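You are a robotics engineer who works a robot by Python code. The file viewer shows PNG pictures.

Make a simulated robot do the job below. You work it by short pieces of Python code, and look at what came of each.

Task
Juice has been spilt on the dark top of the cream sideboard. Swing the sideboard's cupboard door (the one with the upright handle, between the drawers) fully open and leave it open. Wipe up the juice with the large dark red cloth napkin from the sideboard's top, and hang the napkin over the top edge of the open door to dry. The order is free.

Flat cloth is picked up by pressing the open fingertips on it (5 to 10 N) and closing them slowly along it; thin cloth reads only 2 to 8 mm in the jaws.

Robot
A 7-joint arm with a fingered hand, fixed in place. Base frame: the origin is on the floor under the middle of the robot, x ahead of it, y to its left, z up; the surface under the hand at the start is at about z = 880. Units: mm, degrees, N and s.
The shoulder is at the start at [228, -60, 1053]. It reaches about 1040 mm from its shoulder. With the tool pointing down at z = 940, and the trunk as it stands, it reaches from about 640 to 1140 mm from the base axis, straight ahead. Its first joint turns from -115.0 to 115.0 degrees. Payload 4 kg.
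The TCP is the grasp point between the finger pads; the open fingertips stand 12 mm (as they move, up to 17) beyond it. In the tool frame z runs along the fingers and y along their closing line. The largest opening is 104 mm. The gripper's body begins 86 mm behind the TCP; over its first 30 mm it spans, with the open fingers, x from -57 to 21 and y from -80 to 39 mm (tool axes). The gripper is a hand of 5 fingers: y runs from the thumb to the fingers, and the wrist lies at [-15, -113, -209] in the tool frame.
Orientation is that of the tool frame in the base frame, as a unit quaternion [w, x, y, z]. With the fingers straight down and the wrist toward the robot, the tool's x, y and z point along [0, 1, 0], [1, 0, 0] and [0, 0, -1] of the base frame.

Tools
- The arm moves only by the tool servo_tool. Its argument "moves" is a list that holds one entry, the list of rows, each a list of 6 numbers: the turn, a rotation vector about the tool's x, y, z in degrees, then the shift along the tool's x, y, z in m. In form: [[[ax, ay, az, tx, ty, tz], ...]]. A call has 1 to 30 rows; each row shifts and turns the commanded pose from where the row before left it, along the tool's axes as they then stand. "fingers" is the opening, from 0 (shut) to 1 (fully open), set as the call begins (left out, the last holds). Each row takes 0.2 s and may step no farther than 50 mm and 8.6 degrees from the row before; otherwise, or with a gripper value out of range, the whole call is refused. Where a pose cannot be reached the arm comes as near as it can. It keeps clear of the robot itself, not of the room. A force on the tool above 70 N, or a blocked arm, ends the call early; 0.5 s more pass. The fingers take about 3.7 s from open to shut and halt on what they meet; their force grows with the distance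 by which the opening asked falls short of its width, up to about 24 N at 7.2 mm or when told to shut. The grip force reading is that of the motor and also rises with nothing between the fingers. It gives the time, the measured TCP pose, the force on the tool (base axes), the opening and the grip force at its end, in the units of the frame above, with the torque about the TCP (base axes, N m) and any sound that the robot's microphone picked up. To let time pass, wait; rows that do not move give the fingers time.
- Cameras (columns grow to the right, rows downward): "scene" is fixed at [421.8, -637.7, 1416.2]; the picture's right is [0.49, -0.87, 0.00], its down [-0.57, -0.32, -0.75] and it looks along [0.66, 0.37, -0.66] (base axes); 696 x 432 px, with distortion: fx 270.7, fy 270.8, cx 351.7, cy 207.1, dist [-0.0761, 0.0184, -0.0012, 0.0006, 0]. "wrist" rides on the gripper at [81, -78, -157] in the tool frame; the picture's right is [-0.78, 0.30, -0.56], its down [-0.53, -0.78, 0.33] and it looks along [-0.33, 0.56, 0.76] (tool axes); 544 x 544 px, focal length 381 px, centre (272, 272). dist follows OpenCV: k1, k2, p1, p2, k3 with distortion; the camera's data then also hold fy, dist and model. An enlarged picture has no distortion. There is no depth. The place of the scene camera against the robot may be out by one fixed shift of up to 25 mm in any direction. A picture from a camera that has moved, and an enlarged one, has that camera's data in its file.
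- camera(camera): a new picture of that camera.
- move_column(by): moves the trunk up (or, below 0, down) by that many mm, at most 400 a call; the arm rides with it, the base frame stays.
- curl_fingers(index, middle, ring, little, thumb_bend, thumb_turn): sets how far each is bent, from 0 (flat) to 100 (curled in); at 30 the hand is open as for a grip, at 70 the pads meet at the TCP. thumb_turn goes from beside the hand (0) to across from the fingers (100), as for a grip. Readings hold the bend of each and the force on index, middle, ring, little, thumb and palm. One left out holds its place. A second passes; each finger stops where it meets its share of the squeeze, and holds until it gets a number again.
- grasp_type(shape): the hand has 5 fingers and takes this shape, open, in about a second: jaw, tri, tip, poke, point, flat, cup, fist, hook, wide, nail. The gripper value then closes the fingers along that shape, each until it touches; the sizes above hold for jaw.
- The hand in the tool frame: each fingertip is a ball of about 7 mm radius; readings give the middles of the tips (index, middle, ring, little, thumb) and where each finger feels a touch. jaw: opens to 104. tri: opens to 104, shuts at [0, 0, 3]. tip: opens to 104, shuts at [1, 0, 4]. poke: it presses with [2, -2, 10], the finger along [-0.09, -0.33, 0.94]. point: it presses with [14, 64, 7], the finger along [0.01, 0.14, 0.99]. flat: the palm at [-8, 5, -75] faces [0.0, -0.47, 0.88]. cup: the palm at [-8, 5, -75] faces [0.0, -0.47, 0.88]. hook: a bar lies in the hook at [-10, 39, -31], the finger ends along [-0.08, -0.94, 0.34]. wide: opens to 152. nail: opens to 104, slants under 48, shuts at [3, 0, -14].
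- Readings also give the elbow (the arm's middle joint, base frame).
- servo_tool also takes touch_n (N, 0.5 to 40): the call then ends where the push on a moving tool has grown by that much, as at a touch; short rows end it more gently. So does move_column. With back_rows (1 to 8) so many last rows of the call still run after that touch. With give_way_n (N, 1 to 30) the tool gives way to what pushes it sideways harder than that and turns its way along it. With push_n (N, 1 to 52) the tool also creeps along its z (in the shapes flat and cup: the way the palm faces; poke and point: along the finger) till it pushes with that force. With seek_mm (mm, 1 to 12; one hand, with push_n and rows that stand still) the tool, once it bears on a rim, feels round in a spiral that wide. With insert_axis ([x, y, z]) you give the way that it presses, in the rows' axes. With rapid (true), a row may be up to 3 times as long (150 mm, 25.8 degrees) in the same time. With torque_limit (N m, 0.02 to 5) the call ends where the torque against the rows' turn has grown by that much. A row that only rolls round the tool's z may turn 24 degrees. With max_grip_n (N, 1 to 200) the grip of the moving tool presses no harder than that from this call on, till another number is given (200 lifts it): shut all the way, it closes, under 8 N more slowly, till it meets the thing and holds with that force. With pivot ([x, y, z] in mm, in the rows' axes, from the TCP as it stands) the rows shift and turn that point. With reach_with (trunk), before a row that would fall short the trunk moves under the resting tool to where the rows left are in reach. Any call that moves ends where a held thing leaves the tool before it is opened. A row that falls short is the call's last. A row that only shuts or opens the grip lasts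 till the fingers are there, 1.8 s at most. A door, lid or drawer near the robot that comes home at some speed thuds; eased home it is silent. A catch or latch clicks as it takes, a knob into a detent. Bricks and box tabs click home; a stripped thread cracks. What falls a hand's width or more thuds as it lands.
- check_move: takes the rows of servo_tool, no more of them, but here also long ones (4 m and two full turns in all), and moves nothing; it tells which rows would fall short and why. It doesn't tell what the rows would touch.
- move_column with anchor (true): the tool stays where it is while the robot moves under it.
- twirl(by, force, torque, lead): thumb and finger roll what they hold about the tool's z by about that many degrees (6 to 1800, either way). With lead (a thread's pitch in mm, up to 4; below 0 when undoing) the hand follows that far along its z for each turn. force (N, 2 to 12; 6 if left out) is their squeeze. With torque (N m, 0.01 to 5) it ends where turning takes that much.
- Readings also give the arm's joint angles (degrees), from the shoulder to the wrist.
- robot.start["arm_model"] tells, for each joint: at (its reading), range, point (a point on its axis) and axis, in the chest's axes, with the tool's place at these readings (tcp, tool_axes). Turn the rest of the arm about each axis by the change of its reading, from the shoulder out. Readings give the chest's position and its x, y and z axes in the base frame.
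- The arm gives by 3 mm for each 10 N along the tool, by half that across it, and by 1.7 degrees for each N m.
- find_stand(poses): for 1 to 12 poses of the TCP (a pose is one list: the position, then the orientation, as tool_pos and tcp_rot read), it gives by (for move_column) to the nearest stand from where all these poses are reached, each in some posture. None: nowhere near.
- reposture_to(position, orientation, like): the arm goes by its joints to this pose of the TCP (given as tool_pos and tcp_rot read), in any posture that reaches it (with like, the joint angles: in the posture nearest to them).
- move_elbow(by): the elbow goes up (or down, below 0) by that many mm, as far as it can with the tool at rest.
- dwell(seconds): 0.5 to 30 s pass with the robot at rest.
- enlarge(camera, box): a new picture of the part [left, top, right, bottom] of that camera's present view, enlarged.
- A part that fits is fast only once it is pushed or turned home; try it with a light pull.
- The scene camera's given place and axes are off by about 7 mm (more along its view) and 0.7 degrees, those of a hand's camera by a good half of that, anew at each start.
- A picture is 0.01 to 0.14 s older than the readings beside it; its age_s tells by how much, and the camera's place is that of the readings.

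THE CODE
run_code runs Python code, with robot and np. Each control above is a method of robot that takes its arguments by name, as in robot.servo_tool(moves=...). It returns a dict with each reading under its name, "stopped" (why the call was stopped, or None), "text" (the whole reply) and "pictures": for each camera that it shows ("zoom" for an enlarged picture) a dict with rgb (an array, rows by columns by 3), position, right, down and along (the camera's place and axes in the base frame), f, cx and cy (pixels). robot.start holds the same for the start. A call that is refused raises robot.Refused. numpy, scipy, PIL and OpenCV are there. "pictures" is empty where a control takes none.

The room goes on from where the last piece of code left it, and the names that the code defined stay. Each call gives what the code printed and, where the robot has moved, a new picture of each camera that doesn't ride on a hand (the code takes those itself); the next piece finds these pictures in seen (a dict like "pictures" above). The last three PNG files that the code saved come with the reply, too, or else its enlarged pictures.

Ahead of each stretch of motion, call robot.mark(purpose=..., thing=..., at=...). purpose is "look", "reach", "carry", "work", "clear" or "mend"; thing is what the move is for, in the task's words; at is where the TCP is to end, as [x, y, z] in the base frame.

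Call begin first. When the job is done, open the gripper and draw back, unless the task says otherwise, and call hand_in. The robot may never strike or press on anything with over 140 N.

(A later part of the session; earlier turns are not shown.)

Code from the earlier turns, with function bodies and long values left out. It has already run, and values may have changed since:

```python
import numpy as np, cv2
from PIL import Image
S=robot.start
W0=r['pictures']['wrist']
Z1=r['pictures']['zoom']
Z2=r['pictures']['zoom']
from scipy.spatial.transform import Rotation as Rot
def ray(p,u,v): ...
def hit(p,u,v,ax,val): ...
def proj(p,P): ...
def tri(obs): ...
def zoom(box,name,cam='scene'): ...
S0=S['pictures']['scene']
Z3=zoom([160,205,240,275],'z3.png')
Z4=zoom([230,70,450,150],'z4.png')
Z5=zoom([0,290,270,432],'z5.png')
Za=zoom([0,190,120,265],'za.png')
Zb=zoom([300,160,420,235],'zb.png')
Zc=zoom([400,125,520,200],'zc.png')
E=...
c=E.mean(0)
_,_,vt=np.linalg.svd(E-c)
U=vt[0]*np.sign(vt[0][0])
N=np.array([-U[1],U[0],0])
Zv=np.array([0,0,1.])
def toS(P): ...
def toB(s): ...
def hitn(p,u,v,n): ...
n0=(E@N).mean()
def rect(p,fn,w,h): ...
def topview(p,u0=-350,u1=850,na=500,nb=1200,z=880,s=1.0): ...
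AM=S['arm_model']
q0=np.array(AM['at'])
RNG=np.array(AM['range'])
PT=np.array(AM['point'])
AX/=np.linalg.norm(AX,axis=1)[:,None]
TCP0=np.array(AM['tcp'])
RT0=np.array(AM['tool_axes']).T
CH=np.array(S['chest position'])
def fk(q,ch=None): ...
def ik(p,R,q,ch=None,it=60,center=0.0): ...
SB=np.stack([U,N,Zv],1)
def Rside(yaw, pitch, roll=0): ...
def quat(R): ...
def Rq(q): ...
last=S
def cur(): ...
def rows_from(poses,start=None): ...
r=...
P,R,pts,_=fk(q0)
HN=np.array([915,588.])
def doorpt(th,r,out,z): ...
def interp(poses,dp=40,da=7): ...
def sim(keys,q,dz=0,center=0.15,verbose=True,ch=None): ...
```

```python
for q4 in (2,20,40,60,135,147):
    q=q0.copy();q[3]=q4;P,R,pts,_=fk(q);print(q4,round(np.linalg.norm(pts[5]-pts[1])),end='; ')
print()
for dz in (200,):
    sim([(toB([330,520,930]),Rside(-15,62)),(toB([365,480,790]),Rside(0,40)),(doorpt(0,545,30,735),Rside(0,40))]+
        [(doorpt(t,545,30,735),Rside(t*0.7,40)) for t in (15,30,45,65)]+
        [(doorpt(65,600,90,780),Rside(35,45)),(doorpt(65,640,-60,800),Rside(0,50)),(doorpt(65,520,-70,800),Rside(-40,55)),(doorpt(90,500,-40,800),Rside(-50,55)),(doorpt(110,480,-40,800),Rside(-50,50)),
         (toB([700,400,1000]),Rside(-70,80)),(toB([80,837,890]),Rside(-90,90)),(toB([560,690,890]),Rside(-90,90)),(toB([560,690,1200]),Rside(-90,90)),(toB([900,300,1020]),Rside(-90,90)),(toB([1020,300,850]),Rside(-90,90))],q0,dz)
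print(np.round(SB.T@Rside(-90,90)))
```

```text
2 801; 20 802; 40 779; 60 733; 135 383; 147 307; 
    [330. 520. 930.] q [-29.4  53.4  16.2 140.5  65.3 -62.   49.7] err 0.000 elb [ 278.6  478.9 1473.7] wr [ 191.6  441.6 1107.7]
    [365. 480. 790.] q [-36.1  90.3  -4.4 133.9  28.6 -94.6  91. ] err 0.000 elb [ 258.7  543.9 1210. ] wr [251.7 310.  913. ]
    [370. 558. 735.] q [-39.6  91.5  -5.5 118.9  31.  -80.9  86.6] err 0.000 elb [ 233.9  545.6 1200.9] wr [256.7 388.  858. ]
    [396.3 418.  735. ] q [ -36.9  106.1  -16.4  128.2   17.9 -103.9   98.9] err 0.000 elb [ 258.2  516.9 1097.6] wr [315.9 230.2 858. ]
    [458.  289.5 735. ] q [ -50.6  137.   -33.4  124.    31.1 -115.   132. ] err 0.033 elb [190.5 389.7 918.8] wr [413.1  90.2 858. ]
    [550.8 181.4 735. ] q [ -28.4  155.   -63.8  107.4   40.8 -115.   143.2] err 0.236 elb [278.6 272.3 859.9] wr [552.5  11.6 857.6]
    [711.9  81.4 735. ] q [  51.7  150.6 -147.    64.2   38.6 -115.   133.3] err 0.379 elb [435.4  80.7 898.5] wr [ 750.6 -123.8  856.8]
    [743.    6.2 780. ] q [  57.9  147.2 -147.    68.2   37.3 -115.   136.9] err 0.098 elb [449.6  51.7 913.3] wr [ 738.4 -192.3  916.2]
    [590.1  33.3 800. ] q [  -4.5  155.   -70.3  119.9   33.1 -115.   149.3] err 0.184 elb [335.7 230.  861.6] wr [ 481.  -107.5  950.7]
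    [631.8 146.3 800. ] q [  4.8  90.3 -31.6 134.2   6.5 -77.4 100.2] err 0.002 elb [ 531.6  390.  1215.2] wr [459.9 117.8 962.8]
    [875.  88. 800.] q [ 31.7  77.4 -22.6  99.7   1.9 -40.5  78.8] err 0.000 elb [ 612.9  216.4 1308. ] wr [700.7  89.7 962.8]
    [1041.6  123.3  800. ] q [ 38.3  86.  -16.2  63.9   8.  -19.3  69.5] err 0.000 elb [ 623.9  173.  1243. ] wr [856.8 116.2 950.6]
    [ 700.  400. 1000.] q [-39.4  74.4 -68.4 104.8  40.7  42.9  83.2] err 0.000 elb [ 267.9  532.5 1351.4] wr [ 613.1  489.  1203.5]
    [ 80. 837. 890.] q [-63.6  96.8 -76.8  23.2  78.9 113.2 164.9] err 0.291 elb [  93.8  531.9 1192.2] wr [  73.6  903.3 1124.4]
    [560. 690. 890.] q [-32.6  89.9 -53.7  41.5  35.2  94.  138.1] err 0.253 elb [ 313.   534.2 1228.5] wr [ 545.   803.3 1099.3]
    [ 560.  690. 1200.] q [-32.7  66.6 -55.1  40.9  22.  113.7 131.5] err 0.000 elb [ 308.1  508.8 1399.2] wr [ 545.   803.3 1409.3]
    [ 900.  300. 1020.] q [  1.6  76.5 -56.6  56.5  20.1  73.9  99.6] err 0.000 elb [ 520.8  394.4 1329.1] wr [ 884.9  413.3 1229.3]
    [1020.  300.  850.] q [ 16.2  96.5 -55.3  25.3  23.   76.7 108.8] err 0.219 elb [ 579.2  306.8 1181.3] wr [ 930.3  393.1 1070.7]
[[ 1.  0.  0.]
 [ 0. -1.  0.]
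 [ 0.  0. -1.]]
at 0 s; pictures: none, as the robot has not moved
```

```python
for dz,pi,y0 in ((200,45,10),(200,50,5),(250,45,5)):
    print(dz,pi,y0)
    sim([(toB([330,520,930]),Rside(25,66)),(toB([365,490,800]),Rside(y0,pi)),(doorpt(0,545,30,735),Rside(y0,pi))]+
        [(doorpt(t,545,30,735),Rside(min(y0+t,45),pi)) for t in (15,25,35,45,65)]+
        [(doorpt(65,590,80,780),Rside(40,pi)),(doorpt(65,640,-60,800),Rside(5,55)),(doorpt(65,520,-70,800),Rside(-25,60)),(doorpt(90,500,-40,800),Rside(-25,60)),(doorpt(110,480,-40,800),Rside(-25,55)),
         (toB([700,400,1000]),Rside(0,80)),(toB([80,837,890]),Rside(0,90)),(toB([80,837,890]),Rside(45,90)),(toB([560,690,890]),Rside(0,90)),(toB([560,690,1200]),Rside(0,90)),(toB([900,300,1020]),Rside(0,90)),(toB([1020,300,850]),Rside(0,90))],q0,dz)
```

```text
200 45 10
    [330. 520. 930.] q [ -5.7  55.6  22.6 147.   23.1 -69.2  23.4] err 0.041 elb [ 416.3  426.1 1460.6] wr [ 271.6  389.3 1113.3]
    [365. 490. 800.] q [ -2.4  87.4  11.4 136.1   3.4 -98.9  48. ] err 0.017 elb [ 475.   449.5 1232.2] wr [280.9 314.1 937.3]
    [370. 558. 735.] q [ -6.7  91.3  13.1 120.8   7.1 -88.4  47.7] err 0.000 elb [ 447.5  467.9 1203.2] wr [285.9 382.1 872.3]
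    [396.3 418.  735. ] q [  6.8  95.5  -3.7 128.1 -25.3 -96.4  42.3] err 0.000 elb [ 524.7  388.9 1171.6] wr [360.6 226.3 872.3]
    [433.7 330.5 735. ] q [ 28.2  93.1  -9.5 124.7 -52.8 -84.8  31.3] err 0.000 elb [ 603.2  249.6 1189.5] wr [431.9 135.5 872.3]
    [485.8 250.8 735. ] q [ 42.9  88.3 -12.4 115.1 -76.9 -71.6  35.5] err 0.000 elb [ 625.7  142.  1224.9] wr [517.8  58.5 872.3]
    [550.8 181.4 735. ] q [ 50.9  86.8 -14.7 104.4 -89.  -70.   46.2] err 0.000 elb [ 624.4   80.8 1236.8] wr [582.9 -10.9 872.3]
    [711.9  81.4 735. ] q [ 55.7  92.8 -22.4  69.8 -98.7 -79.9  73.9] err 0.000 elb [ 614.6   40.9 1193.6] wr [ 743.9 -110.9  872.3]
    [738.2  19.5 780. ] q [ 59.7  90.2 -26.4  67.1 -98.  -84.5  78.8] err 0.000 elb [ 609.5    9.6 1214.4] wr [ 753.3 -174.9  917.3]
    [590.1  33.3 800. ] q [ 65.9  76.  -18.7 120.3 -65.  -71.9  41.7] err 0.000 elb [ 593.3  -28.2 1317.1] wr [ 488.8 -108.4  962.7]
    [631.8 146.3 800. ] q [ 53.7  74.6  -0.2 133.  -12.  -73.1  36.4] err 0.000 elb [ 617.1   71.1 1325.4] wr [479.3  87.5 973.7]
    [875.  88. 800.] q [ 53.9  73.4  -3.7  95.4 -24.8 -37.   54.7] err 0.000 elb [ 614.9   67.5 1334.1] wr [722.5  29.2 973.7]
    [1041.6  123.3  800. ] q [ 59.7  87.5  15.1  56.1 -47.3 -10.7  68.3] err 0.000 elb [ 617.3   36.4 1231.5] wr [882.9  51.2 962.8]
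    [ 700.  400. 1000.] q [ -0.4  41.6 -20.  123.9   2.6 -19.5  36.5] err 0.000 elb [ 422.4  340.4 1543.9] wr [ 586.7  348.8 1203.4]
    [ 80. 837. 890.] q [-81.9  86.4 -51.7  53.1  20.4  64.8 102.3] err 0.000 elb [ -37.6  476.8 1253.6] wr [ -33.3  821.9 1099.3]
    [ 80. 837. 890.] q [-83.1  73.7 -38.2  79.2   2.3  20.6  73.4] err 0.000 elb [ -44.4  460.5 1340.8] wr [  10.5  746.2 1099.3]
    [560. 690. 890.] q [-47.6  72.7 -43.   90.2  14.8  16.5  67.1] err 0.000 elb [ 199.   538.3 1350.2] wr [ 446.7  674.9 1099.3]
    [ 560.  690. 1200.] q [-53.4  44.7 -53.9  89.9   4.1  40.   59.1] err 0.000 elb [ 179.   439.9 1536.3] wr [ 446.7  674.9 1409.3]
    [ 900.  300. 1020.] q [ 20.8  49.7 -15.1  93.4  -3.4   2.5  22.8] err 0.000 elb [ 519.6  265.4 1496.2] wr [ 786.6  284.9 1229.2]
    [1020.  300.  850.] q [ 28.7  79.9 -11.2  54.2  -2.8  10.7  21.9] err 0.000 elb [ 607.4  246.2 1287.1] wr [ 906.6  284.9 1059.2]
200 50 5
    [330. 520. 930.] q [ -5.7  55.6  22.6 147.   23.1 -69.2  23.4] err 0.041 elb [ 416.3  426.1 1460.6] wr [ 271.6  389.3 1113.3]
    [365. 490. 800.] q [ -8.6  84.4  12.1 136.6  15.8 -94.5  52.4] err 0.010 elb [ 438.3  477.6 1254.6] wr [264.8 334.6 950.6]
    [370. 558. 735.] q [-16.5  87.7   9.8 121.1  20.3 -82.5  54.7] err 0.000 elb [ 388.1  505.9 1229.5] wr [269.8 402.6 885.6]
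    [396.3 418.  735. ] q [-12.2  95.9  -9.3 130.7  -6.5 -99.3  60.1] err 0.000 elb [ 424.2  477.2 1169.3] wr [339.8 241.9 885.6]
    [433.7 330.5 735. ] q [   5.8   97.8  -19.1  128.6  -33.4 -101.4   46.4] err 0.000 elb [ 524.3  384.4 1156.5] wr [408.6 147.3 885.6]
    [485.8 250.8 735. ] q [ 30.1  91.2 -21.  119.9 -62.1 -84.8  35.1] err 0.000 elb [ 610.9  229.7 1205.3] wr [492.8  66.1 885.6]
    [550.8 181.4 735. ] q [ 44.5  86.8 -19.8 107.8 -81.1 -73.6  41.3] err 0.000 elb [ 626.6  125.  1237.8] wr [574.   -2.  885.6]
    [711.9  81.4 735. ] q [ 53.8  90.7 -23.5  74.6 -95.7 -76.7  68.4] err 0.000 elb [ 619.    53.9 1210. ] wr [ 735.  -102.   885.6]
    [738.2  19.5 780. ] q [ 57.9  87.8 -27.1  72.  -96.1 -80.8  73.6] err 0.000 elb [ 613.9   21.6 1232. ] wr [ 745.2 -165.3  930.6]
    [590.1  33.3 800. ] q [ 65.8  76.  -18.8 120.3 -65.  -72.   41.7] err 0.000 elb [ 593.4  -27.9 1317.1] wr [ 488.8 -108.4  962.7]
    [631.8 146.3 800. ] q [ 53.6  74.6  -0.2 133.  -12.  -73.1  36.4] err 0.000 elb [ 617.1   71.2 1325.4] wr [479.3  87.5 973.7]
    [875.  88. 800.] q [ 53.9  73.4  -3.7  95.4 -24.8 -37.   54.7] err 0.000 elb [ 614.9   67.5 1334.1] wr [722.5  29.2 973.7]
    [1041.6  123.3  800. ] q [ 59.7  87.5  15.1  56.1 -47.3 -10.7  68.3] err 0.000 elb [ 617.3   36.4 1231.5] wr [882.9  51.2 962.8]
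    [ 700.  400. 1000.] q [ -0.4  41.6 -20.  123.9   2.6 -19.5  36.5] err 0.000 elb [ 422.4  340.4 1543.9] wr [ 586.7  348.8 1203.4]
    [ 80. 837. 890.] q [-81.9  86.4 -51.7  53.1  20.4  64.8 102.3] err 0.000 elb [ -37.6  476.8 1253.6] wr [ -33.3  821.9 1099.3]
    [ 80. 837. 890.] q [-83.1  73.7 -38.2  79.2   2.3  20.6  73.4] err 0.000 elb [ -44.4  460.5 1340.8] wr [  10.5  746.2 1099.3]
    [560. 690. 890.] q [-47.6  72.7 -43.   90.2  14.8  16.5  67.1] err 0.000 elb [ 199.   538.3 1350.2] wr [ 446.7  674.9 1099.3]
    [ 560.  690. 1200.] q [-53.4  44.7 -53.9  89.9   4.1  40.   59.1] err 0.000 elb [ 179.   439.9 1536.3] wr [ 446.7  674.9 1409.3]
    [ 900.  300. 1020.] q [ 20.8  49.7 -15.1  93.4  -3.4   2.5  22.8] err 0.000 elb [ 519.6  265.4 1496.2] wr [ 786.6  284.9 1229.2]
    [1020.  300.  850.] q [ 28.7  79.9 -11.2  54.2  -2.8  10.7  21.9] err 0.000 elb [ 607.4  246.2 1287.1] wr [ 906.6  284.9 1059.2]
250 45 5
    [330. 520. 930.] q [ -8.2  64.   18.7 144.1  19.6 -73.2  25.8] err 0.000 elb [ 420.3  455.8 1453.7] wr [ 269.1  382.4 1115. ]
    [365. 490. 800.] q [ -6.9  93.5  10.6 128.9   9.8 -98.8  54.2] err 0.000 elb [ 446.2  466.1 1236.8] wr [265.9 322.1 937.3]
    [370. 558. 735.] q [-13.4  96.8  10.5 113.   14.5 -86.9  55.3] err 0.000 elb [ 403.6  487.9 1212.6] wr [270.9 390.1 872.3]
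    [396.3 418.  735. ] q [  -7.2  103.3   -7.9  121.1  -10.8 -100.6   59. ] err 0.000 elb [ 444.5  446.  1166. ] wr [344.1 230.1 872.3]
    [433.7 330.5 735. ] q [ 12.  103.7 -16.5 118.5 -37.9 -99.1  46.1] err 0.000 elb [ 539.5  342.6 1163.7] wr [414.9 136.4 872.3]
    [485.8 250.8 735. ] q [ 34.6  97.9 -18.3 109.6 -66.  -82.9  39.2] err 0.000 elb [ 609.5  197.1 1206. ] wr [500.9  56.4 872.3]
    [550.8 181.4 735. ] q [ 46.9  94.7 -18.4  97.2 -84.1 -74.8  47.3] err 0.000 elb [ 620.4  107.7 1229.3] wr [582.9 -10.9 872.3]
    [711.9  81.4 735. ] q [ 55.9 100.4 -24.1  60.8 -95.7 -80.5  75.8] err 0.000 elb [ 603.1   40.3 1189. ] wr [ 743.9 -110.9  872.3]
    [738.2  19.5 780. ] q [ 60.2  97.5 -27.8  59.  -94.9 -84.6  80.3] err 0.000 elb [ 600.5    7.2 1211.4] wr [ 753.3 -174.9  917.3]
    [590.1  33.3 800. ] q [ 66.1  82.8 -17.8 114.5 -62.8 -72.4  41. ] err 0.000 elb [ 597.4  -30.9 1316.5] wr [ 488.8 -108.4  962.7]
    [631.8 146.3 800. ] q [ 55.3  81.7   1.1 126.9 -12.1 -73.7  34.3] err 0.000 elb [ 621.3   59.  1322.9] wr [479.3  87.5 973.7]
    [875.  88. 800.] q [ 54.2  79.9  -3.2  90.  -23.8 -37.8  53.4] err 0.000 elb [ 621.2   64.2 1336.3] wr [722.5  29.2 973.7]
    [1041.6  123.3  800. ] q [ 60.4  95.3  18.8  47.4 -53.7  -9.   70. ] err 0.000 elb [ 610.4   35.6 1224.4] wr [882.9  51.2 962.8]
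    [ 700.  400. 1000.] q [  1.6  48.1 -17.3 122.5   4.6 -24.8  35.7] err 0.000 elb [ 451.2  355.9 1556.4] wr [ 586.7  348.8 1203.4]
    [ 80. 837. 890.] q [-80.7  92.2 -53.2  48.1  23.7  64.8 103.9] err 0.000 elb [ -28.8  480.3 1261.3] wr [ -33.3  821.9 1099.3]
    [ 80. 837. 890.] q [-83.1  79.8 -39.2  75.7   7.   19.3  72.8] err 0.000 elb [ -48.9  466.  1346. ] wr [  10.5  746.2 1099.3]
    [560. 690. 890.] q [-47.4  78.8 -42.9  87.   19.9  15.2  65.9] err 0.000 elb [ 200.2  546.4 1355.6] wr [ 446.7  674.9 1099.3]
    [ 560.  690. 1200.] q [-53.8  49.5 -54.5  92.3   9.3  35.1  57.5] err 0.000 elb [ 173.   461.6 1559.6] wr [ 446.7  674.9 1409.3]
    [ 900.  300. 1020.] q [ 20.6  54.9 -15.3  92.6  -3.6  -1.7  24.4] err 0.000 elb [ 537.8  275.2 1513.8] wr [ 786.6  284.9 1229.2]
    [1020.  300.  850.] q [ 28.9  86.4 -11.6  48.2  -3.3  10.4  23.5] err 0.000 elb [ 609.3  244.4 1289.3] wr [ 906.6  284.9 1059.2]
at 0 s; pictures: none, as the robot has not moved
```

```python
from scipy.interpolate import CubicSpline, PchipInterpolator
from scipy.spatial.transform import RotationSpline
def smooth(keys,dp=38,da=6.5,start=None,ease=True):
    ks=[start if start is not None else cur()]+list(keys)
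    d=[max(np.linalg.norm(b[0]-a[0])/dp,np.degrees(Rot.from_matrix(a[1].T@b[1]).magnitude())/da,1e-3) for a,b in zip(ks[:-1],ks[1:])]
    t=np.r_[0,np.cumsum(d)]
    sp=PchipInterpolator(t,np.array([toS(k[0]) for k in ks]))
    R0=Rot.from_matrix(ks[0][1])
    rs=PchipInterpolator(t,np.array([(Rot.from_matrix(k[1])*R0.inv()).as_rotvec() for k in ks]))
    tt=np.linspace(0,t[-1],600);PP=sp(tt);RR=Rot.from_rotvec(rs(tt))
    ds=np.maximum(np.linalg.norm(np.diff(PP,axis=0),axis=1)/dp,np.degrees((RR[1:]*RR[:-1].inv()).magnitude())/da)
    s=np.r_[0,np.cumsum(ds)]
    n=int(np.ceil(s[-1]+(1.2 if ease else 0)));w=np.ones(n)
    if ease and n>2: w[0]=w[-1]=0.45
    ti=np.interp(np.cumsum(w)/w.sum()*s[-1],s,tt)
    return [(toB(sp(x)),(Rot.from_rotvec(rs(x))*R0).as_matrix()) for x in ti]
def ypr(R):
    M=np.stack([Zv,U,N],1).T@R
    a=Rot.from_matrix(M).as_euler('XZY',degrees=True); return np.array([a[0],-a[2],a[1]])
def show(r):
    global last
    if 'tool_pos' in r: last=r
    print('t',r['t'],'stop',r['stopped'],'| S',toS(r['tool_pos']),'yaw/pitch/roll',ypr(Rq(r['tcp_rot'])),'F',toS(r['force']),'T',r['wrist_torque'],'w',r['gripper_width'],'ff',r['finger_force'],r['finger forces'],'\n    q',r['joint angles'],'elb',toS(r['elbow']),'chest',r['chest position'],{k:v for k,v in r.items() if k not in S and k!='pictures'})
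def go(poses,start=None,**kw):
    r=robot.servo_tool(moves=[rows_from(poses,start)],**kw);show(r);return r
def chk(poses,start=None):
    print(len(poses),robot.check_move(moves=[rows_from(poses,start)])['text'].split('\n')[0])
def wpic(name):
    p=robot.camera(camera='wrist')['pictures']['wrist'];Image.fromarray(p['rgb']).save(name);return p
PRE=toB([372,478,815])
robot.mark(purpose='reach',thing='cupboard door handle',at=[float(x) for x in PRE])
r=robot.move_column(by=230,anchor=True);show(r)
path=smooth([(toB([335,530,960]),Rside(24,64)),(PRE,Rside(10,45))])
chk(path)
res=sim(path,last['joint angles'],ch=np.array(last['chest position']))
```

```text
t 4.0 stop None | S [ 270.4  686.4 1062.6] yaw/pitch/roll [46.4 89.9  0.1] F [ 0.1 -0.4  0.2] T [0.04, 0.02, 0.0] w 103.6 ff 0.2 [0.0, 0.0, 0.0, 0.0, 0.0, 0.0] 
    q [-28.6, 39.3, 14.3, 114.8, 80.7, -30.8, -50.8] elb [ 240.   384.6 1586.5] chest [186.4, 0.9, 1282.5] {}
11 every row is in reach
    [ 275.8  671.5 1058.1] q [-27.2  38.9  14.4 117.7  74.6 -30.4 -42.5] err 0.000 elb [ 244.6  380.7 1588.7] wr [ 210.9  575.7 1266.5]
    [ 287.7  639.1 1045.5] q [-22.8  38.6  16.3 124.3  60.8 -32.4 -24.7] err 0.000 elb [ 264.7  372.9 1590.5] wr [ 226.1  535.3 1251.2]
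    [ 299.6  608.1 1029.7] q [-17.   40.1  19.6 130.3  48.4 -37.5  -9.4] err 0.000 elb [ 293.8  369.2 1583.5] wr [ 240.   495.7 1231.3]
    [ 311.3  579.2 1010.4] q [-11.4  43.2  22.  135.3  38.  -44.5   3.2] err 0.000 elb [ 327.   369.9 1567. ] wr [ 252.6  457.3 1206.7]
    [322.9 553.2 987.8] q [ -6.8  47.9  22.7 139.2  29.  -52.7  13.4] err 0.000 elb [ 361.5  374.7 1539.9] wr [ 263.8  421.5 1177.6]
    [334.1 531.6 962.3] q [ -3.4  54.   21.6 141.4  21.2 -61.3  21.9] err 0.000 elb [ 394.5  381.9 1502.5] wr [ 273.5  390.1 1144.4]
    [344.7 513.8 932.8] q [ -1.   61.2  19.3 141.8  14.2 -70.   28.9] err 0.000 elb [ 424.2  389.7 1454.8] wr [ 281.   362.6 1105.9]
    [353.9 499.2 900.4] q [  0.5  68.8  16.6 140.5   8.5 -78.1  34.4] err 0.000 elb [ 447.2  395.5 1400.7] wr [ 285.3  339.4 1063.6]
    [361.9 488.  866.3] q [  1.9  76.5  14.3 137.5   3.9 -84.9  38.7] err 0.000 elb [ 464.   396.2 1344.9] wr [ 287.4  320.8 1019.2]
    [369.1 480.3 831.1] q [  3.5  83.8  12.9 133.2   0.2 -90.1  41.7] err 0.000 elb [ 476.3  390.3 1290.4] wr [288.  306.8 973.3]
    [372. 478. 815.] q [  4.4  87.   12.6 130.8  -1.3 -91.9  42.7] err 0.000 elb [ 480.8  385.2 1266.7] wr [287.9 302.1 952.3]
at 4 s; pictures: scene
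```

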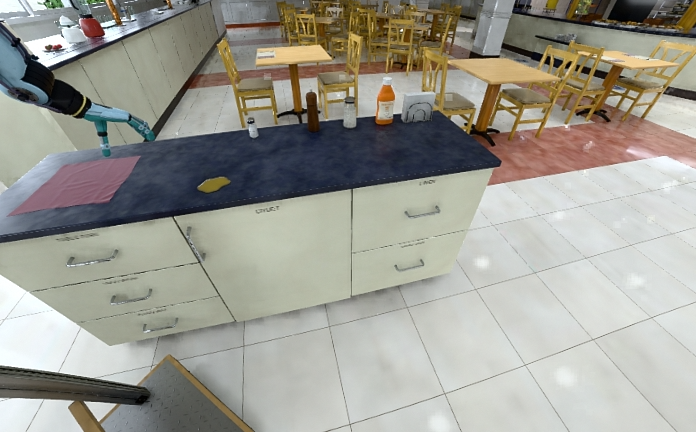

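```python
print(last['chest axes'])
r=go(path,fingers=0.55)
W1=wpic('w1.png')
Z6=zoom([140,180,260,290],'z6.png')
print(r['fingertips'])
```

```text
[[1.0, 0.0, -0.0008], [0.0, 1.0, -0.0004], [0.0008, 0.0004, 1.0]]
t 7.3 stop None | S [373.7 475.4 818.5] yaw/pitch/roll [10.1 44.9 -0.3] F [0.3 0.  0.5] T [-0.01, 0.01, -0.01] w 57.4 ff 0.0 [0.1, 0.0, 0.1, 0.0, 0.1, 0.1] 
    q [8.9, 87.9, 15.5, 131.6, -3.2, -92.6, 37.4] elb [ 504.   360.3 1259.4] chest [187.4, -0.6, 1281.3] {"joints allow a turn about the tool's z of": [210.0, -290.0]}
[[6.0, 36.7, 4.7], [-11.2, 36.3, 4.0], [-26.5, 35.4, 0.3], [-42.1, 34.0, -10.1], [0.8, -37.2, 3.4]]
at 7 s; pictures: scene, w1.png, z6.png
```

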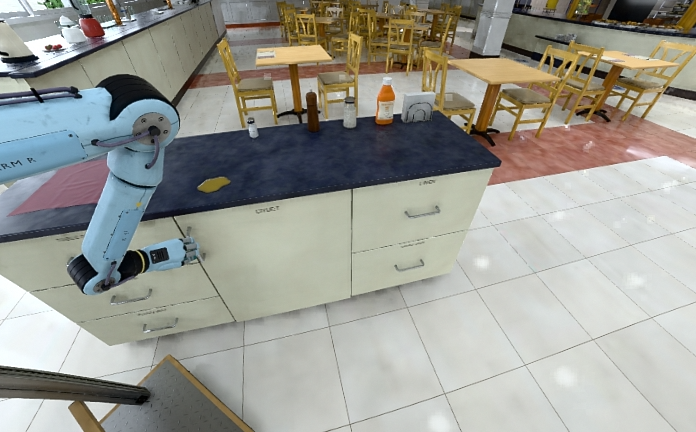

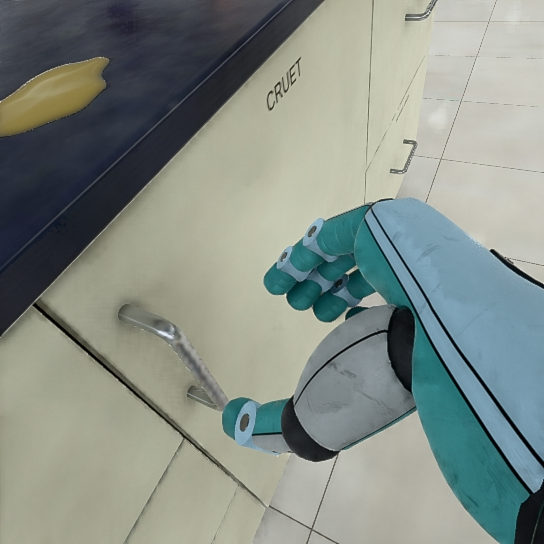

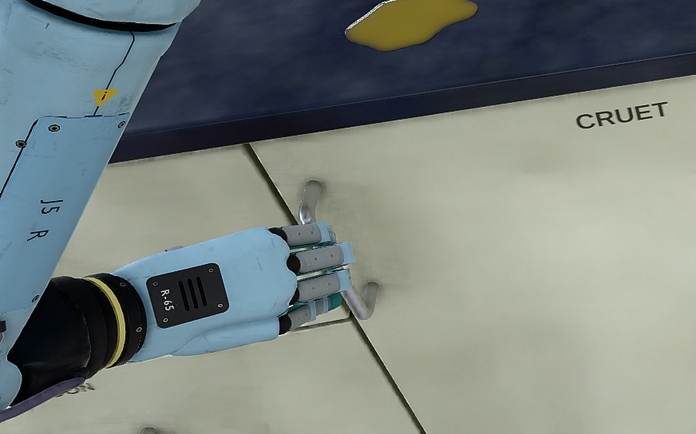

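```python
WZ=zoom([90,270,270,450],'wz.png','wrist')
print('cam',toS(W1['position']))
for nm,a,b in (('post1',(Z3,287,140),(W1,124,313)),('post2',(Z3,378,299),(W1,192,393)),('bend1',(Z3,274,190),(W1,172,333)),('BL',(Z2,264,381),(W1,267,507)),('drawer gap',(Z3,346,346),(W1,185,436))):
    X,e=tri([a,b]);print(nm,toS(X),np.round(e,1))
print('edge',[toS(hit(W1,u,v,2,880)) for u,v in ((0,275),(157,124),(290,0))])
for n in (580,585,590):
    print(n,hitn(W1,124,313,n),hitn(W1,192,393,n),hitn(W1,36,305,n),hitn(W1,267,507,n),'hinge',hitn(W1,373,10,n),hitn(W1,365,190,n))
for n in (545,550,555): print(n,hitn(W1,180,343,n),hitn(W1,220,400,n))
P,R=cur();tips=np.array([P+R@np.array(t) for t in last['fingertips']])
print(proj(W1,tips))
P0=np.array(S['tool_pos']);R0_=Rq(S['tcp_rot']);print(proj(Z1,np.array([P0+R0_@np.array(t) for t in S['fingertips']])))
```

```text
cam [303.8 408.7 985.6]
post1 [371.  606.4 772.5] [4. 4.]
post2 [370.  598.4 637.8] [8. 8.]
bend1 [372.5 562.6 774.5] [6. 6.]
BL [338.  591.5 127.4] [11.1 11.1]
drawer gap [337.5 598.8 600.8] [8.8 8.8]
edge [array([329.9, 569.3, 880. ]), array([443.5, 574.2, 880. ]), array([626.9, 578.5, 880. ])]
580 [362.2 580.  795.8] [362. 580. 658.] [332.  580.  848.2] [329.4 580.  144.6] hinge [852.5 580.  794.8] [853.3 580.  499.4]
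585 [363.9 585.  790.3] [363.7 585.  648.4] [332.8 585.  844.2] [330.2 585.  120.1] hinge [868.5 585.  789.3] [869.3 585.  485.2]
590 [365.6 590.  784.8] [365.4 590.  638.9] [333.6 590.  840.2] [330.9 590.   95.6] hinge [884.5 590.  783.7] [885.3 590.  471. ]
545 [365.1 545.  776.1] [364.2 545.  674.5]
550 [367.3 550.  768.4] [366.4 550.  663.1]
555 [369.6 555.  760.7] [368.6 555.  651.6]
[[276.6 276.4]
 [300.3 292.5]
 [323.9 305.6]
 [355.6 316.7]
 [240.  410.1]]
[[359.2  68.6]
 [367.7  72.7]
 [373.8  72.6]
 [371.8  61.5]
 [258.3 108.4]]
at 7 s; pictures: wz.png
```

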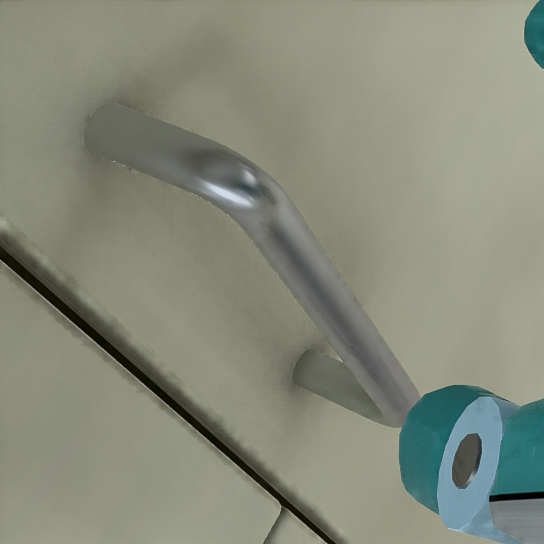

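```python
from scipy.optimize import least_squares
def adj(p,x,kind,Rt=None):
    q=dict(p)
    if kind=='s': dt=x[0:3];dR=Rot.from_rotvec(np.radians(x[3:6])).as_matrix()
    else:
        C=np.stack([p['right'],p['down'],p['along']],1)
        dt=C@x[6:9];dR=Rot.from_rotvec(C@np.radians(x[9:12])).as_matrix()
    q['position']=p['position']+dt
    for k in('right','down','along'): q[k]=dR@p[k]
    return q
tips0=np.array([P0+R0_@np.array(t) for t in S['fingertips']]);tips1=tips.copy()
names=['yaw','zt','ne','nd','uh','z1','z2','ul','ur','zb','nb','nbar','zg','sx','sy','sz','jx','jy']
v0=[0,880,575,595,368,780,645,336,915,120,1100,560,605,600,1035,946,465,690]
def resid(x):
    v=dict(zip(names,x[12:]));Ry=Rot.from_euler('z',v['yaw'],degrees=True).as_matrix();c0=toB([370,580,0])
    B=lambda *s: Ry@(toB(s)-c0)+c0
    out=list(x[0:3]/14)+list(x[3:6]/0.5)+list(x[6:9]/3)+list(x[9:12]/0.4)+[(v['zt']-880)/6]
    def pt(p,k,P,u,vv,s): out.extend((proj(adj(p,x,k),P)[0]-[u,vv])/s)
    def ln(p,k,A,Bb,uvs,s):
        a,b=proj(adj(p,x,k),np.array([A,Bb]));d=(b-a)/np.linalg.norm(b-a)
        for uv in uvs: w=np.array(uv)-a;out.append((d[0]*w[1]-d[1]*w[0])/s)
    for i,uv in ((0,(277,281.5)),(1,(301,297)),(2,(326,309)),(4,(240,415))): pt(W1,'w',tips1[i],*uv,2)
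    pt(Z1,'s',tips0[4],275,105,2);pt(Z1,'s',tips0[2],390,71,3)
    pt(Z3,'s',B(v['uh'],v['nd'],v['z1']),287,140,3);pt(WZ,'w',B(v['uh'],v['nd'],v['z1']),103,128,4)
    pt(Z3,'s',B(v['uh'],v['nd'],v['z2']),378,299,3);pt(WZ,'w',B(v['uh'],v['nd'],v['z2']),305,367,4)
    pt(Z2,'s',B(v['ul'],v['nd'],v['zb']),264,381,2);pt(W1,'w',B(v['ul'],v['nd'],v['zb']),267,507,2)
    pt(Z3,'s',B(v['ul'],v['nd'],v['zg']),347,346,3);pt(WZ,'w',B(v['ul'],v['nd'],v['zg']),285,503,4)
    ln(Z3,'s',B(v['ul'],v['nd'],850),B(v['ul'],v['nd'],500),[(181,73)],2);ln(W1,'w',B(v['ul'],v['nd'],850),B(v['ul'],v['nd'],500),[(36,305)],1.5)
    A,Bb=B(v['ur'],v['nd'],850),B(v['ur'],v['nd'],300);ln(Zb,'s',A,Bb,[(301,170),(299,430)],2);ln(W1,'w',A,Bb,[(373,10),(365,190)],1)
    A,Bb=B(v['uh'],v['nbar'],770),B(v['uh'],v['nbar'],650);ln(Z3,'s',A,Bb,[(288,217),(355,327)],2);ln(WZ,'w',A,Bb,[(283,237),(395,392)],3)
    A,Bb=B(330,v['ne'],v['zt']),B(600,v['ne'],v['zt'])
    ln(Za,'s',A,Bb,[(0,267),(340,221)],3);ln(Zb,'s',A,Bb,[(0,180),(696,76)],2);ln(Zc,'s',A,Bb,[(583,212)],2);ln(W1,'w',A,Bb,[(0,275),(157,124),(290,0)],3);ln(W0,'w',A,Bb,[(143,543),(215,497)],2)
    A,Bb=B(330,v['nb'],v['zt']),B(700,v['nb'],v['zt']);ln(W0,'w',A,Bb,[(55,0),(380,82)],2);ln(Z1,'s',A,Bb,[(129,106),(696,52)],2);ln(Z4,'s',A,Bb,[(0,286),(655,222)],2)
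    pt(Z1,'s',B(v['sx'],v['sy'],v['sz']),625,37,2);pt(W0,'w',B(v['sx'],v['sy'],v['sz']),324,65,2)
    return np.array(out)
sol=least_squares(resid,np.r_[np.zeros(12),v0]);XC=sol.x
sd=np.sqrt(np.diag(np.linalg.pinv(sol.jac.T@sol.jac)))
print(XC[:12],sol.cost);print({n:(round(a,1),round(b,1)) for n,a,b in zip(names,XC[12:].tolist(),sd[12:].tolist())});print(sol.fun)
```

```text
[-7.2 -1.2 10.3 -0.4 -0.1  0.7 -0.6 -1.   1.2  0.3  0.1  0.2] 8.173556586152776
{'yaw': (1.2, 0.3), 'zt': (874.5, 1.4), 'ne': (582.2, 1.3), 'nd': (590.6, 2.4), 'uh': (368.1, 1.0), 'z1': (786.8, 3.0), 'z2': (647.1, 4.7), 'ul': (336.1, 1.0), 'ur': (932.6, 5.8), 'zb': (120.5, 13.5), 'nb': (1112.6, 4.2), 'nbar': (549.4, 2.0), 'zg': (609.6, 5.2), 'sx': (597.9, 4.4), 'sy': (1021.7, 5.0), 'sz': (953.7, 3.6), 'jx': (-5380.3, 0.0), 'jy': (-5737.2, 0.0)}
[-0.5 -0.1  0.7 -0.8 -0.3  1.4 -0.2 -0.3  0.4  0.8  0.2  0.6 -0.9  0.
 -0.5  0.  -0.2 -0.6  0.3  0.5  0.5  0.7 -0.1 -0.4 -0.1  0.6 -0.7 -0.2
  0.5  0.7 -0.  -0.4 -0.  -0.6  0.5 -0.1 -0.2 -0.3  0.5  0.5 -1.1 -0.7
  0.   0.1 -0.2  0.   0.3  0.3 -0.4  0.1 -0.1 -0.7  0.8  0.1 -0.  -0.
  0.6 -0.5 -0.4  0.  -0.1 -0.1 -0.2 -0.4  1.  -0.4  0.5  0.  -0.1 -0.
  0.1]
at 7 s; pictures: none, as the robot has not moved
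```

```python
G=toB([366.3,559,722])
robot.mark(purpose='reach',thing='cupboard door handle',at=[float(x) for x in G])
path=smooth([(G,Rside(10,45))],dp=24)
chk(path)
r=go(path,fingers=0.45)
W2=wpic('w2.png')
Z7=zoom([160,205,240,275],'z7.png')
print(r['fingertips'])
```

```text
7 every row is in reach
t 9.2 stop None | S [362.1 560.1 720.1] yaw/pitch/roll [10.1 44.9  0.1] F [ 0.2 -0.6 -0.9] T [-0.02, -0.02, -0.01] w 46.3 ff 0.0 [0.1, 0.0, 0.1, 0.1, 0.1, 0.1] 
    q [3.1, 97.8, 19.7, 110.1, 0.9, -82.0, 35.8] elb [ 465.   387.4 1189. ] chest [187.4, -0.4, 1281.3] {"joints allow a turn about the tool's z of": [140.0, -150.0]}
[[5.7, 28.9, 4.0], [-11.2, 31.0, 3.8], [-27.5, 30.9, 0.2], [-43.1, 33.3, -12.3], [0.1, -31.9, 4.2]]
at 9 s; pictures: scene, w2.png, z7.png
```

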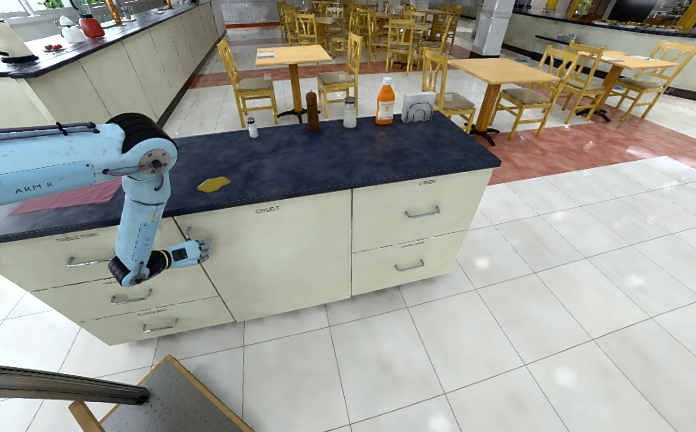

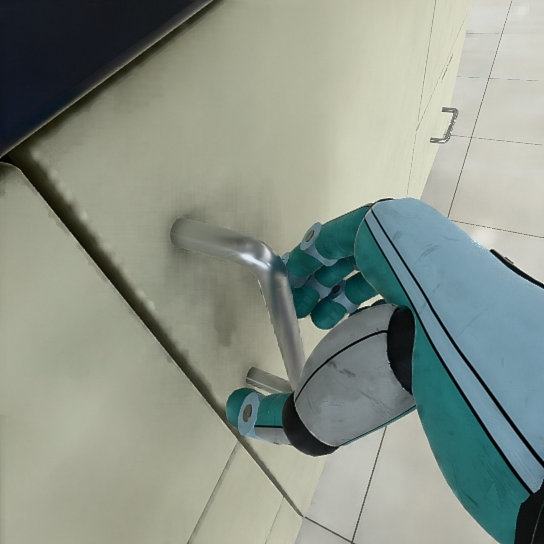

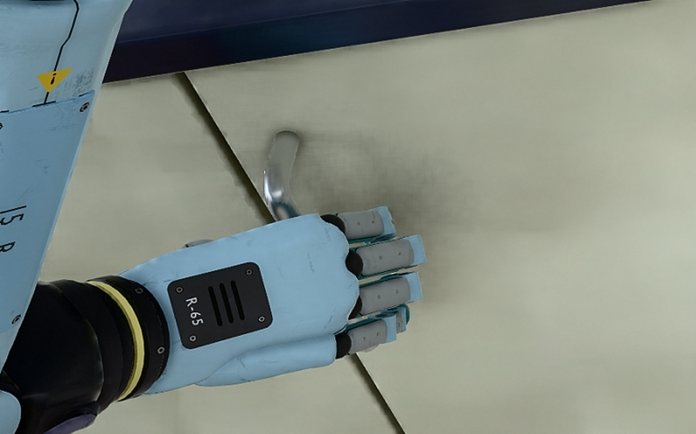

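```python
w1=adj(WZ,XC,'w');w2=adj(W2,XC,'w');z3=adj(Z3,XC,'s')
print(proj(w2,np.array([toB(s) for s in ([368.1,590.6,786.8],[368.1,590.6,647],[368.1,549.4,770],[368.1,549.4,700],[336,590,609.6])])))
for o in ([(w1,103,128),(w2,180,233)],[(w1,103,128),(w2,180,233),(z3,287,140)],[(w1,305,367),(w2,252,377),(z3,378,299)]):
    X,e=tri(o);print(toS(X),np.round(e,1))
print(hitn(w2,279,300,549.4),hitn(w2,293,355,549.4))
print('drawer top corner',hitn(w2,14,163,590))
```

```text
[[182.  231.9]
 [252.5 375.6]
 [280.9 286.8]
 [299.6 364.4]
 [242.  436.7]]
[369.3 593.6 783.8] [0.2 0.2]
[367.4 590.  787.1] [0.8 0.7 0.9]
[367.3 589.7 648.2] [0.7 0.6 0.1]
[365.  549.4 765.3] [364.8 549.4 717.5]
drawer top corner [333.4 590.  844.2]
at 9 s; pictures: none, as the robot has not moved
```

```python
r=robot.servo_tool(moves=[[[0,0,0,0.0005,0.002,0.0005]]+[[0]*6]*7],fingers=0);show(r)
print(r['text'])
W3=wpic('w3.png')
```

```text
t 11.3 stop None | S [366.  561.9 721.2] yaw/pitch/roll [10.1 44.9  0.3] F [ 3.4  0.9 -0.1] T [-0.09, -0.03, 0.05] w 0.0 ff 24.0 [3.3, 1.8, 3.6, 0.0, 7.9, 0.1] 
    q [3.3, 97.5, 19.7, 110.1, 0.9, -81.6, 35.9] elb [ 464.3  386.8 1190. ] chest [187.5, -0.5, 1281.3] {'mean force': [0.49, -0.16, 0.03], 'touch': [[4.6, 6.4, -14.2], [-13.3, 6.0, 2.3], [-25.5, 4.9, 5.3], None, [0.1, -3.7, -4.4]], "joints allow a turn about the tool's z of": [140.0, -150.0]}
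t: 11.3
tool_pos: [659.4, 121.9, 721.2]
tcp_rot: [-0.175, 0.824, 0.416, 0.341]
force: [3.0, -1.9, -0.1]
mean force: [0.49, -0.16, 0.03]
wrist_torque: [-0.09, -0.03, 0.05]
gripper_width: 0.0
finger_force: 24.0
shape: jaw
bend: [69.0, 67.0, 70.0, 71.0, 70.0, 100.0]
finger forces: [3.3, 1.8, 3.6, 0.0, 7.9, 0.1]
fingertips: [[6.8, 5.2, 4.6], [-11.1, 11.0, 3.9], [-27.7, 7.1, 1.4], [-42.1, 5.0, -12.0], [0.3, -6.1, 3.7]]
touch: [[4.6, 6.4, -14.2], [-13.3, 6.0, 2.3], [-25.5, 4.9, 5.3], -, [0.1, -3.7, -4.4]]
joint angles: [3.3, 97.5, 19.7, 110.1, 0.9, -81.6, 35.9]
elbow: [600.2, -70.0, 1190.0]
joints allow a turn about the tool's z of: [140.0, -150.0]
trunk travel left (down, up): [-818.0, 92.0]
chest position: [187.5, -0.5, 1281.3]
chest axes: [[1.0, 0.0, -0.001], [0.0, 1.0, 0.0001], [0.001, -0.0001, 1.0]]
at 11 s; pictures: scene, w3.png
```

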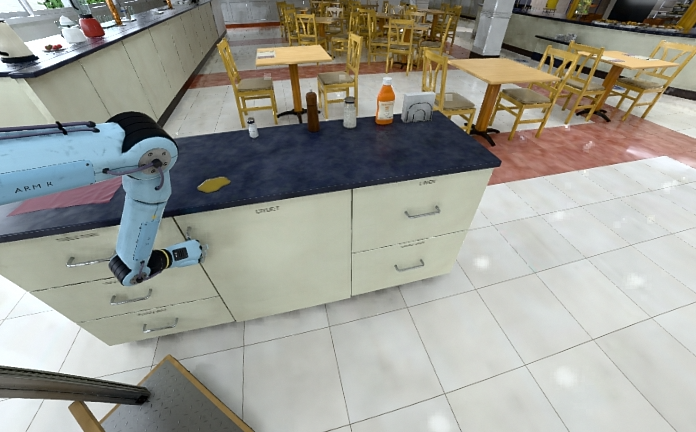

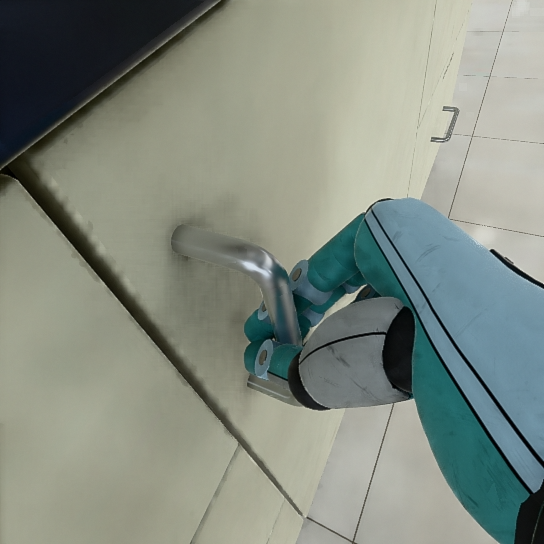

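```python
P,R=cur();BARt=np.array([0,0,-10.]);bar0=P+R@BARt;RG=R.copy();print(toS(bar0))
H=toB([931,606,0])
def Rz(a): return Rot.from_euler('z',a,degrees=True).as_matrix()
def pullpose(th,turn,H_=None):
    H_=H if H_ is None else H_
    b=H_+Rz(th)@(bar0-H_);Rr=Rz(turn)@RG
    return b-Rr@BARt,Rr
ths=np.cumsum([0.3,0.5,0.7,1,1.3,1.7,2,2.2,2.3,2.3,2.3,2.3,2.3,2.3,2,1.5,1])
path=[pullpose(t,t) for t in ths];print(ths[-1])
full=path+[pullpose(t,min(t,28+(t-28)*0.25)) for t in np.arange(31,66,3)]
chk(full)
robot.mark(purpose='work',thing='cupboard door',at=[float(x) for x in path[-1][0]])
r=go(path,give_way_n=6)
print(toS(path[-1][0]))
W4=wpic('w4.png')
```

```text
[367.3 554.9 728.3]
28.000000000000004
29 every row is in reach
t 15.2 stop None | S [453.2 300.3 721.2] yaw/pitch/roll [37.9 45.1  0. ] F [ 3.1  2.4 -2. ] T [-0.14, -0.15, 0.01] w 0.0 ff 23.2 [4.3, 5.7, 9.5, 0.0, 20.6, 0.0] 
    q [18.0, 98.2, -18.4, 112.8, -50.9, -89.2, 45.8] elb [ 541.7  278.2 1183.9] chest [187.6, -1.1, 1281.2] {'touch': [[5.0, 6.4, -17.6], [-13.0, 6.2, 1.8], [-26.8, 5.9, 3.8], None, [0.4, -1.8, -3.3]], "joints allow a turn about the tool's z of": [270.0, -260.0]}
[452.8 301.8 721.2]
at 15 s; pictures: scene, w4.png
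```

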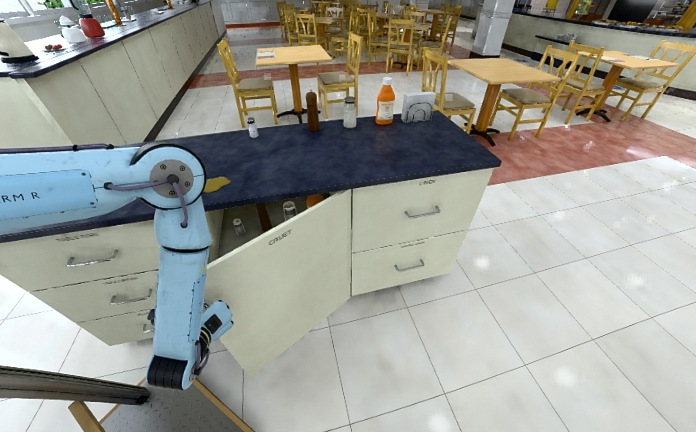

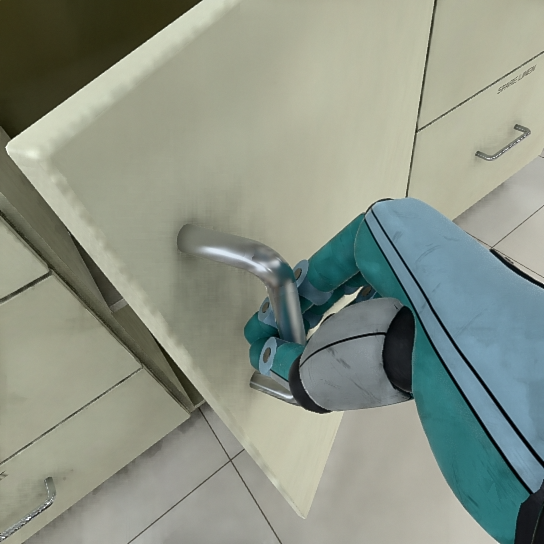

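```python
st=path[-1]
ths=28+np.cumsum([1,1.7,2.3]+[2.4]*9+[1.6,0.8]);print(ths[-1])
path=[pullpose(t,28+(t-28)*0.36) for t in ths]
chk(path,st)
robot.mark(purpose='work',thing='cupboard door',at=[float(x) for x in path[-1][0]])
r=go(path,st,give_way_n=6)
print(toS(path[-1][0]))
W5=wpic('w5.png')
```

```text
57.0
14 every row is in reach
t 18.5 stop None | S [662.4 110.5 721.3] yaw/pitch/roll [49.3 44.9  0.2] F [ 0.8  3.3 -0.3] T [-0.15, -0.23, 0.09] w 0.0 ff 23.2 [2.9, 5.3, 9.7, 0.0, 18.8, 0.1] 
    q [39.2, 103.5, -39.3, 69.4, -77.1, -91.8, 71.9] elb [ 576.6  121.3 1154.6] chest [187.5, -1.3, 1280.5] {'touch': [[4.5, 6.9, -19.0], [-12.7, 6.1, 1.0], [-27.1, 7.8, 3.0], None, [-0.2, -1.3, -3.8]], "joints allow a turn about the tool's z of": [90.0, -20.0]}
[661.5 110.1 721.2]
at 19 s; pictures: scene, w5.png
```

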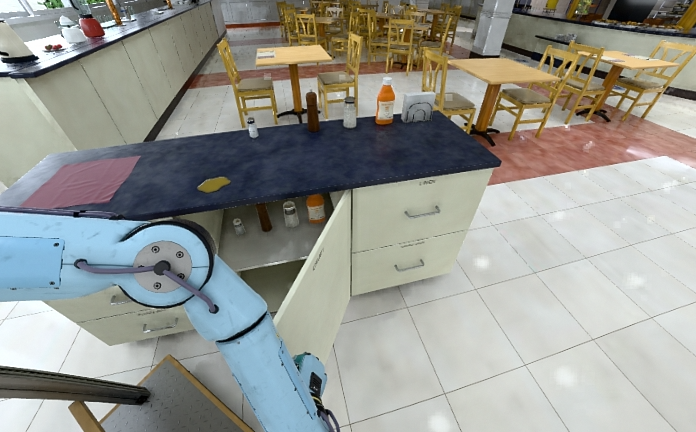

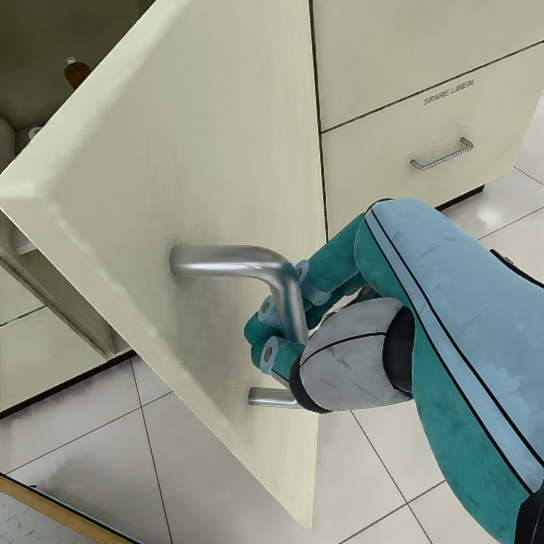

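```python
HN=np.array([931,606.])
def dp_(th,r,out,z): return doorpt(th+1.2,r,out,z)
def toD(P,th):
    a=np.radians(th+1.2); d=np.array([-np.cos(a),-np.sin(a)]); o=np.array([np.sin(a),-np.cos(a)])
    s=np.atleast_2d(P)@SB; x=s[:,:2]-HN; return np.stack([x@d,x@o,s[:,2]],1)
# hand as spheres (opening ~0.4)
HS=[]
for x in (6,-11,-28,-44):
    HS+=[(x,28,3,9),(x,40,-22,10),(x,44,-50,11),(x,25,-85,14)]
HS+=[(0,-29,3,10),(0,-38,-30,12),(0,-40,-65,18),(-15,-20,-105,42),(-15,-60,-145,42),(-15,-113,-209,50),(81,-78,-157,30)]
HS=np.array(HS,float)
def clear_door(pose,th):
    D=toD(pose[0]+HS[:,:3]@pose[1].T,th)
    lo=np.array([0,-15,120]);hi=np.array([596,4,848])
    dd=np.linalg.norm(np.maximum(0,np.maximum(lo-D,D-hi)),axis=1)-HS[:,3]
    lo=np.array([564,4,647]);hi=np.array([564,43,787])
    dh=np.linalg.norm(np.maximum(0,np.maximum(lo-D,D-hi)),axis=1)-HS[:,3]-6
    return round(dd.min()),int(dd.argmin()),round(dh.min()),int(dh.argmin())
print(toD(cur()[0],57))
keys=[(dp_(57,572,78,755),Rside(46,46)),(dp_(57,650,62,768),Rside(32,49)),(dp_(57,668,-20,772),Rside(14,52)),(dp_(57,620,-85,772),Rside(-4,55)),(dp_(57,535,-84,772),Rside(-20,55))]
path=smooth(keys,dp=32)
for p in path: print(toD(p[0],57),clear_door(p,57))
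push=[(dp_(t,535,-68,772),Rside(-20-(t-57)*0.2,55)) for t in np.arange(58,92,3)]
chk(path+push)
res=sim(keys+push[::3],last['joint angles'],ch=np.array(last['chest position']))
```

```text
[[562.7  32.8 721.3]]
[[561.5  44.  728.7]] (23, 16, 10, 16)
[[564.   67.7 746.6]] (46, 16, 17, 16)
[[585.1  81.4 759. ]] (60, 16, 25, 0)
[[614.5  79.4 763.7]] (69, 16, 30, 0)
[[642.3  69.3 767. ]] (64, 0, 44, 0)
[[657.1  47.2 769.3]] (52, 0, 52, 0)
[[665.5  18.6 770.9]] (41, 0, 59, 1)
[[668.9  -9.8 771.9]] (39, 0, 65, 0)
[[664.2 -31.6 772. ]] (35, 0, 64, 1)
[[650.1 -55.4 772. ]] (27, 1, 57, 1)
[[630.2 -77.4 772. ]] (22, 1, 52, 1)
[[606.7 -90.7 772. ]] (18, 2, 49, 1)
[[577.4 -92.8 772. ]] (13, 6, 40, 5)
[[548.  -87.6 772. ]] (4, 14, 28, 10)
[[535. -84. 772.]] (2, 14, 21, 10)
27 every row is in reach
    [695.9  78.8 755. ] q [ 46.3  97.2 -33.3  68.4 -85.6 -86.7  74.4] err 0.000 elb [ 589.7   72.1 1194.7] wr [ 729.5 -111.3  895.1]
    [641.2  20.9 768. ] q [ 55.1  89.5 -26.9  87.4 -84.1 -79.2  62.2] err 0.000 elb [ 589.9   10.8 1248.9] wr [ 623.8 -165.2  916. ]
    [562.   48.8 772. ] q [ 61.2  84.6 -17.5 111.9 -67.5 -73.   42.6] err 0.000 elb [ 581.7  -27.5 1282.8] wr [ 486.1 -115.2  927.6]
    [532.  123.9 772. ] q [ 61.8  86.1  -4.3 127.2 -39.4 -76.3  26.8] err 0.000 elb [ 583.   -22.6 1270.1] wr [409.7  -0.3 934.7]
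    [577.7 195.6 772. ] q [ 56.7  87.1   9.8 127.3 -13.4 -78.5  26.4] err 0.000 elb [ 593.    23.8 1262.8] wr [425.9 109.9 934.7]
    [598.6 181.3 772. ] q [ 56.7  85.4   8.  125.2 -14.7 -75.2  29. ] err 0.000 elb [ 593.2   22.6 1275.4] wr [446.6  96.2 934.7]
    [669.2 134.5 772. ] q [ 57.5  81.7   4.  117.  -18.1 -65.1  36.7] err 0.000 elb [ 591.1   14.  1302.8] wr [514.5  54.2 934.7]
    [746.2  99.4 772. ] q [ 56.9  80.3   1.1 106.2 -21.  -54.8  44.8] err 0.000 elb [ 590.9   16.2 1312.8] wr [589.   24.  934.8]
    [827.7  76.7 772. ] q [ 56.1  81.4  -0.4  92.9 -23.7 -44.   52.8] err 0.000 elb [ 592.4   21.5 1304.9] wr [668.3   6.3 934.8]
at 19 s; pictures: scene
```

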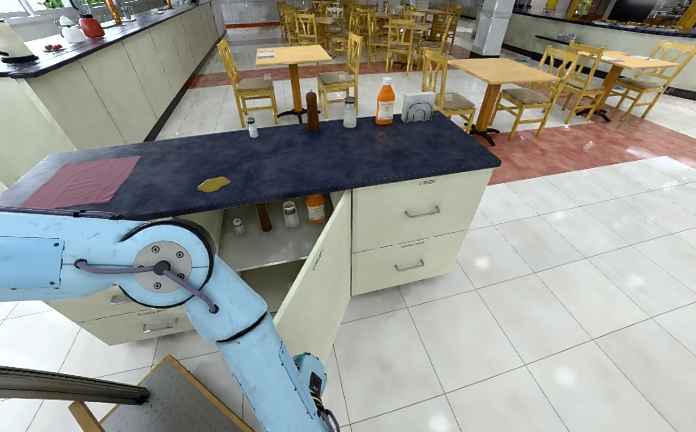

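```python
keys=[(dp_(57,572,80,757),Rside(46,46)),(dp_(57,650,62,768),Rside(32,49)),(dp_(57,670,-22,772),Rside(14,52)),(dp_(57,622,-92,772),Rside(-5,55)),(dp_(57,530,-92,772),Rside(-26,55))]
path=smooth(keys,dp=32)
robot.mark(purpose='clear',thing='cupboard door handle',at=[float(x) for x in keys[0][0]])
r=robot.servo_tool(moves=[[[0]*6]],fingers=0.4);show(r)
if r['gripper_width']>33:
    path=smooth(keys,dp=32)
    robot.mark(purpose='reach',thing='cupboard door',at=[float(x) for x in path[-1][0]])
    r=go(path)
    print(toD(cur()[0],57))
W6=wpic('w6.png')
```

```text
t 20.3 stop None | S [661.6 109.2 720.4] yaw/pitch/roll [49.1 44.6  0.4] F [ 0.  -0.1 -0.8] T [0.0, -0.01, 0.0] w 40.9 ff 0.1 [0.0, 0.1, 0.1, 0.0, 0.0, 0.0] 
    q [39.2, 103.5, -39.3, 69.4, -77.2, -91.8, 72.3] elb [ 576.6  121.3 1154.6] chest [187.3, -1.3, 1280.5] {'mean force': [1.52, 0.29, 0.11], "joints allow a turn about the tool's z of": [90.0, -20.0]}
t 23.8 stop None | S [572.2 204.4 772.5] yaw/pitch/roll [-26.   55.2   0.1] F [ 0.9 -0.  -0.1] T [-0.01, 0.01, 0.04] w 40.9 ff 0.0 [0.1, 0.0, 0.0, 0.0, 0.0, 0.0] 
    q [37.9, 86.6, 0.7, 128.3, -1.5, -83.8, 47.1] elb [ 592.6  155.4 1267.8] chest [186.9, -0.8, 1283.0] {"joints allow a turn about the tool's z of": [350.0, -230.0]}
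[[530.4 -93.3 772.5]]
at 24 s; pictures: scene, w6.png
```

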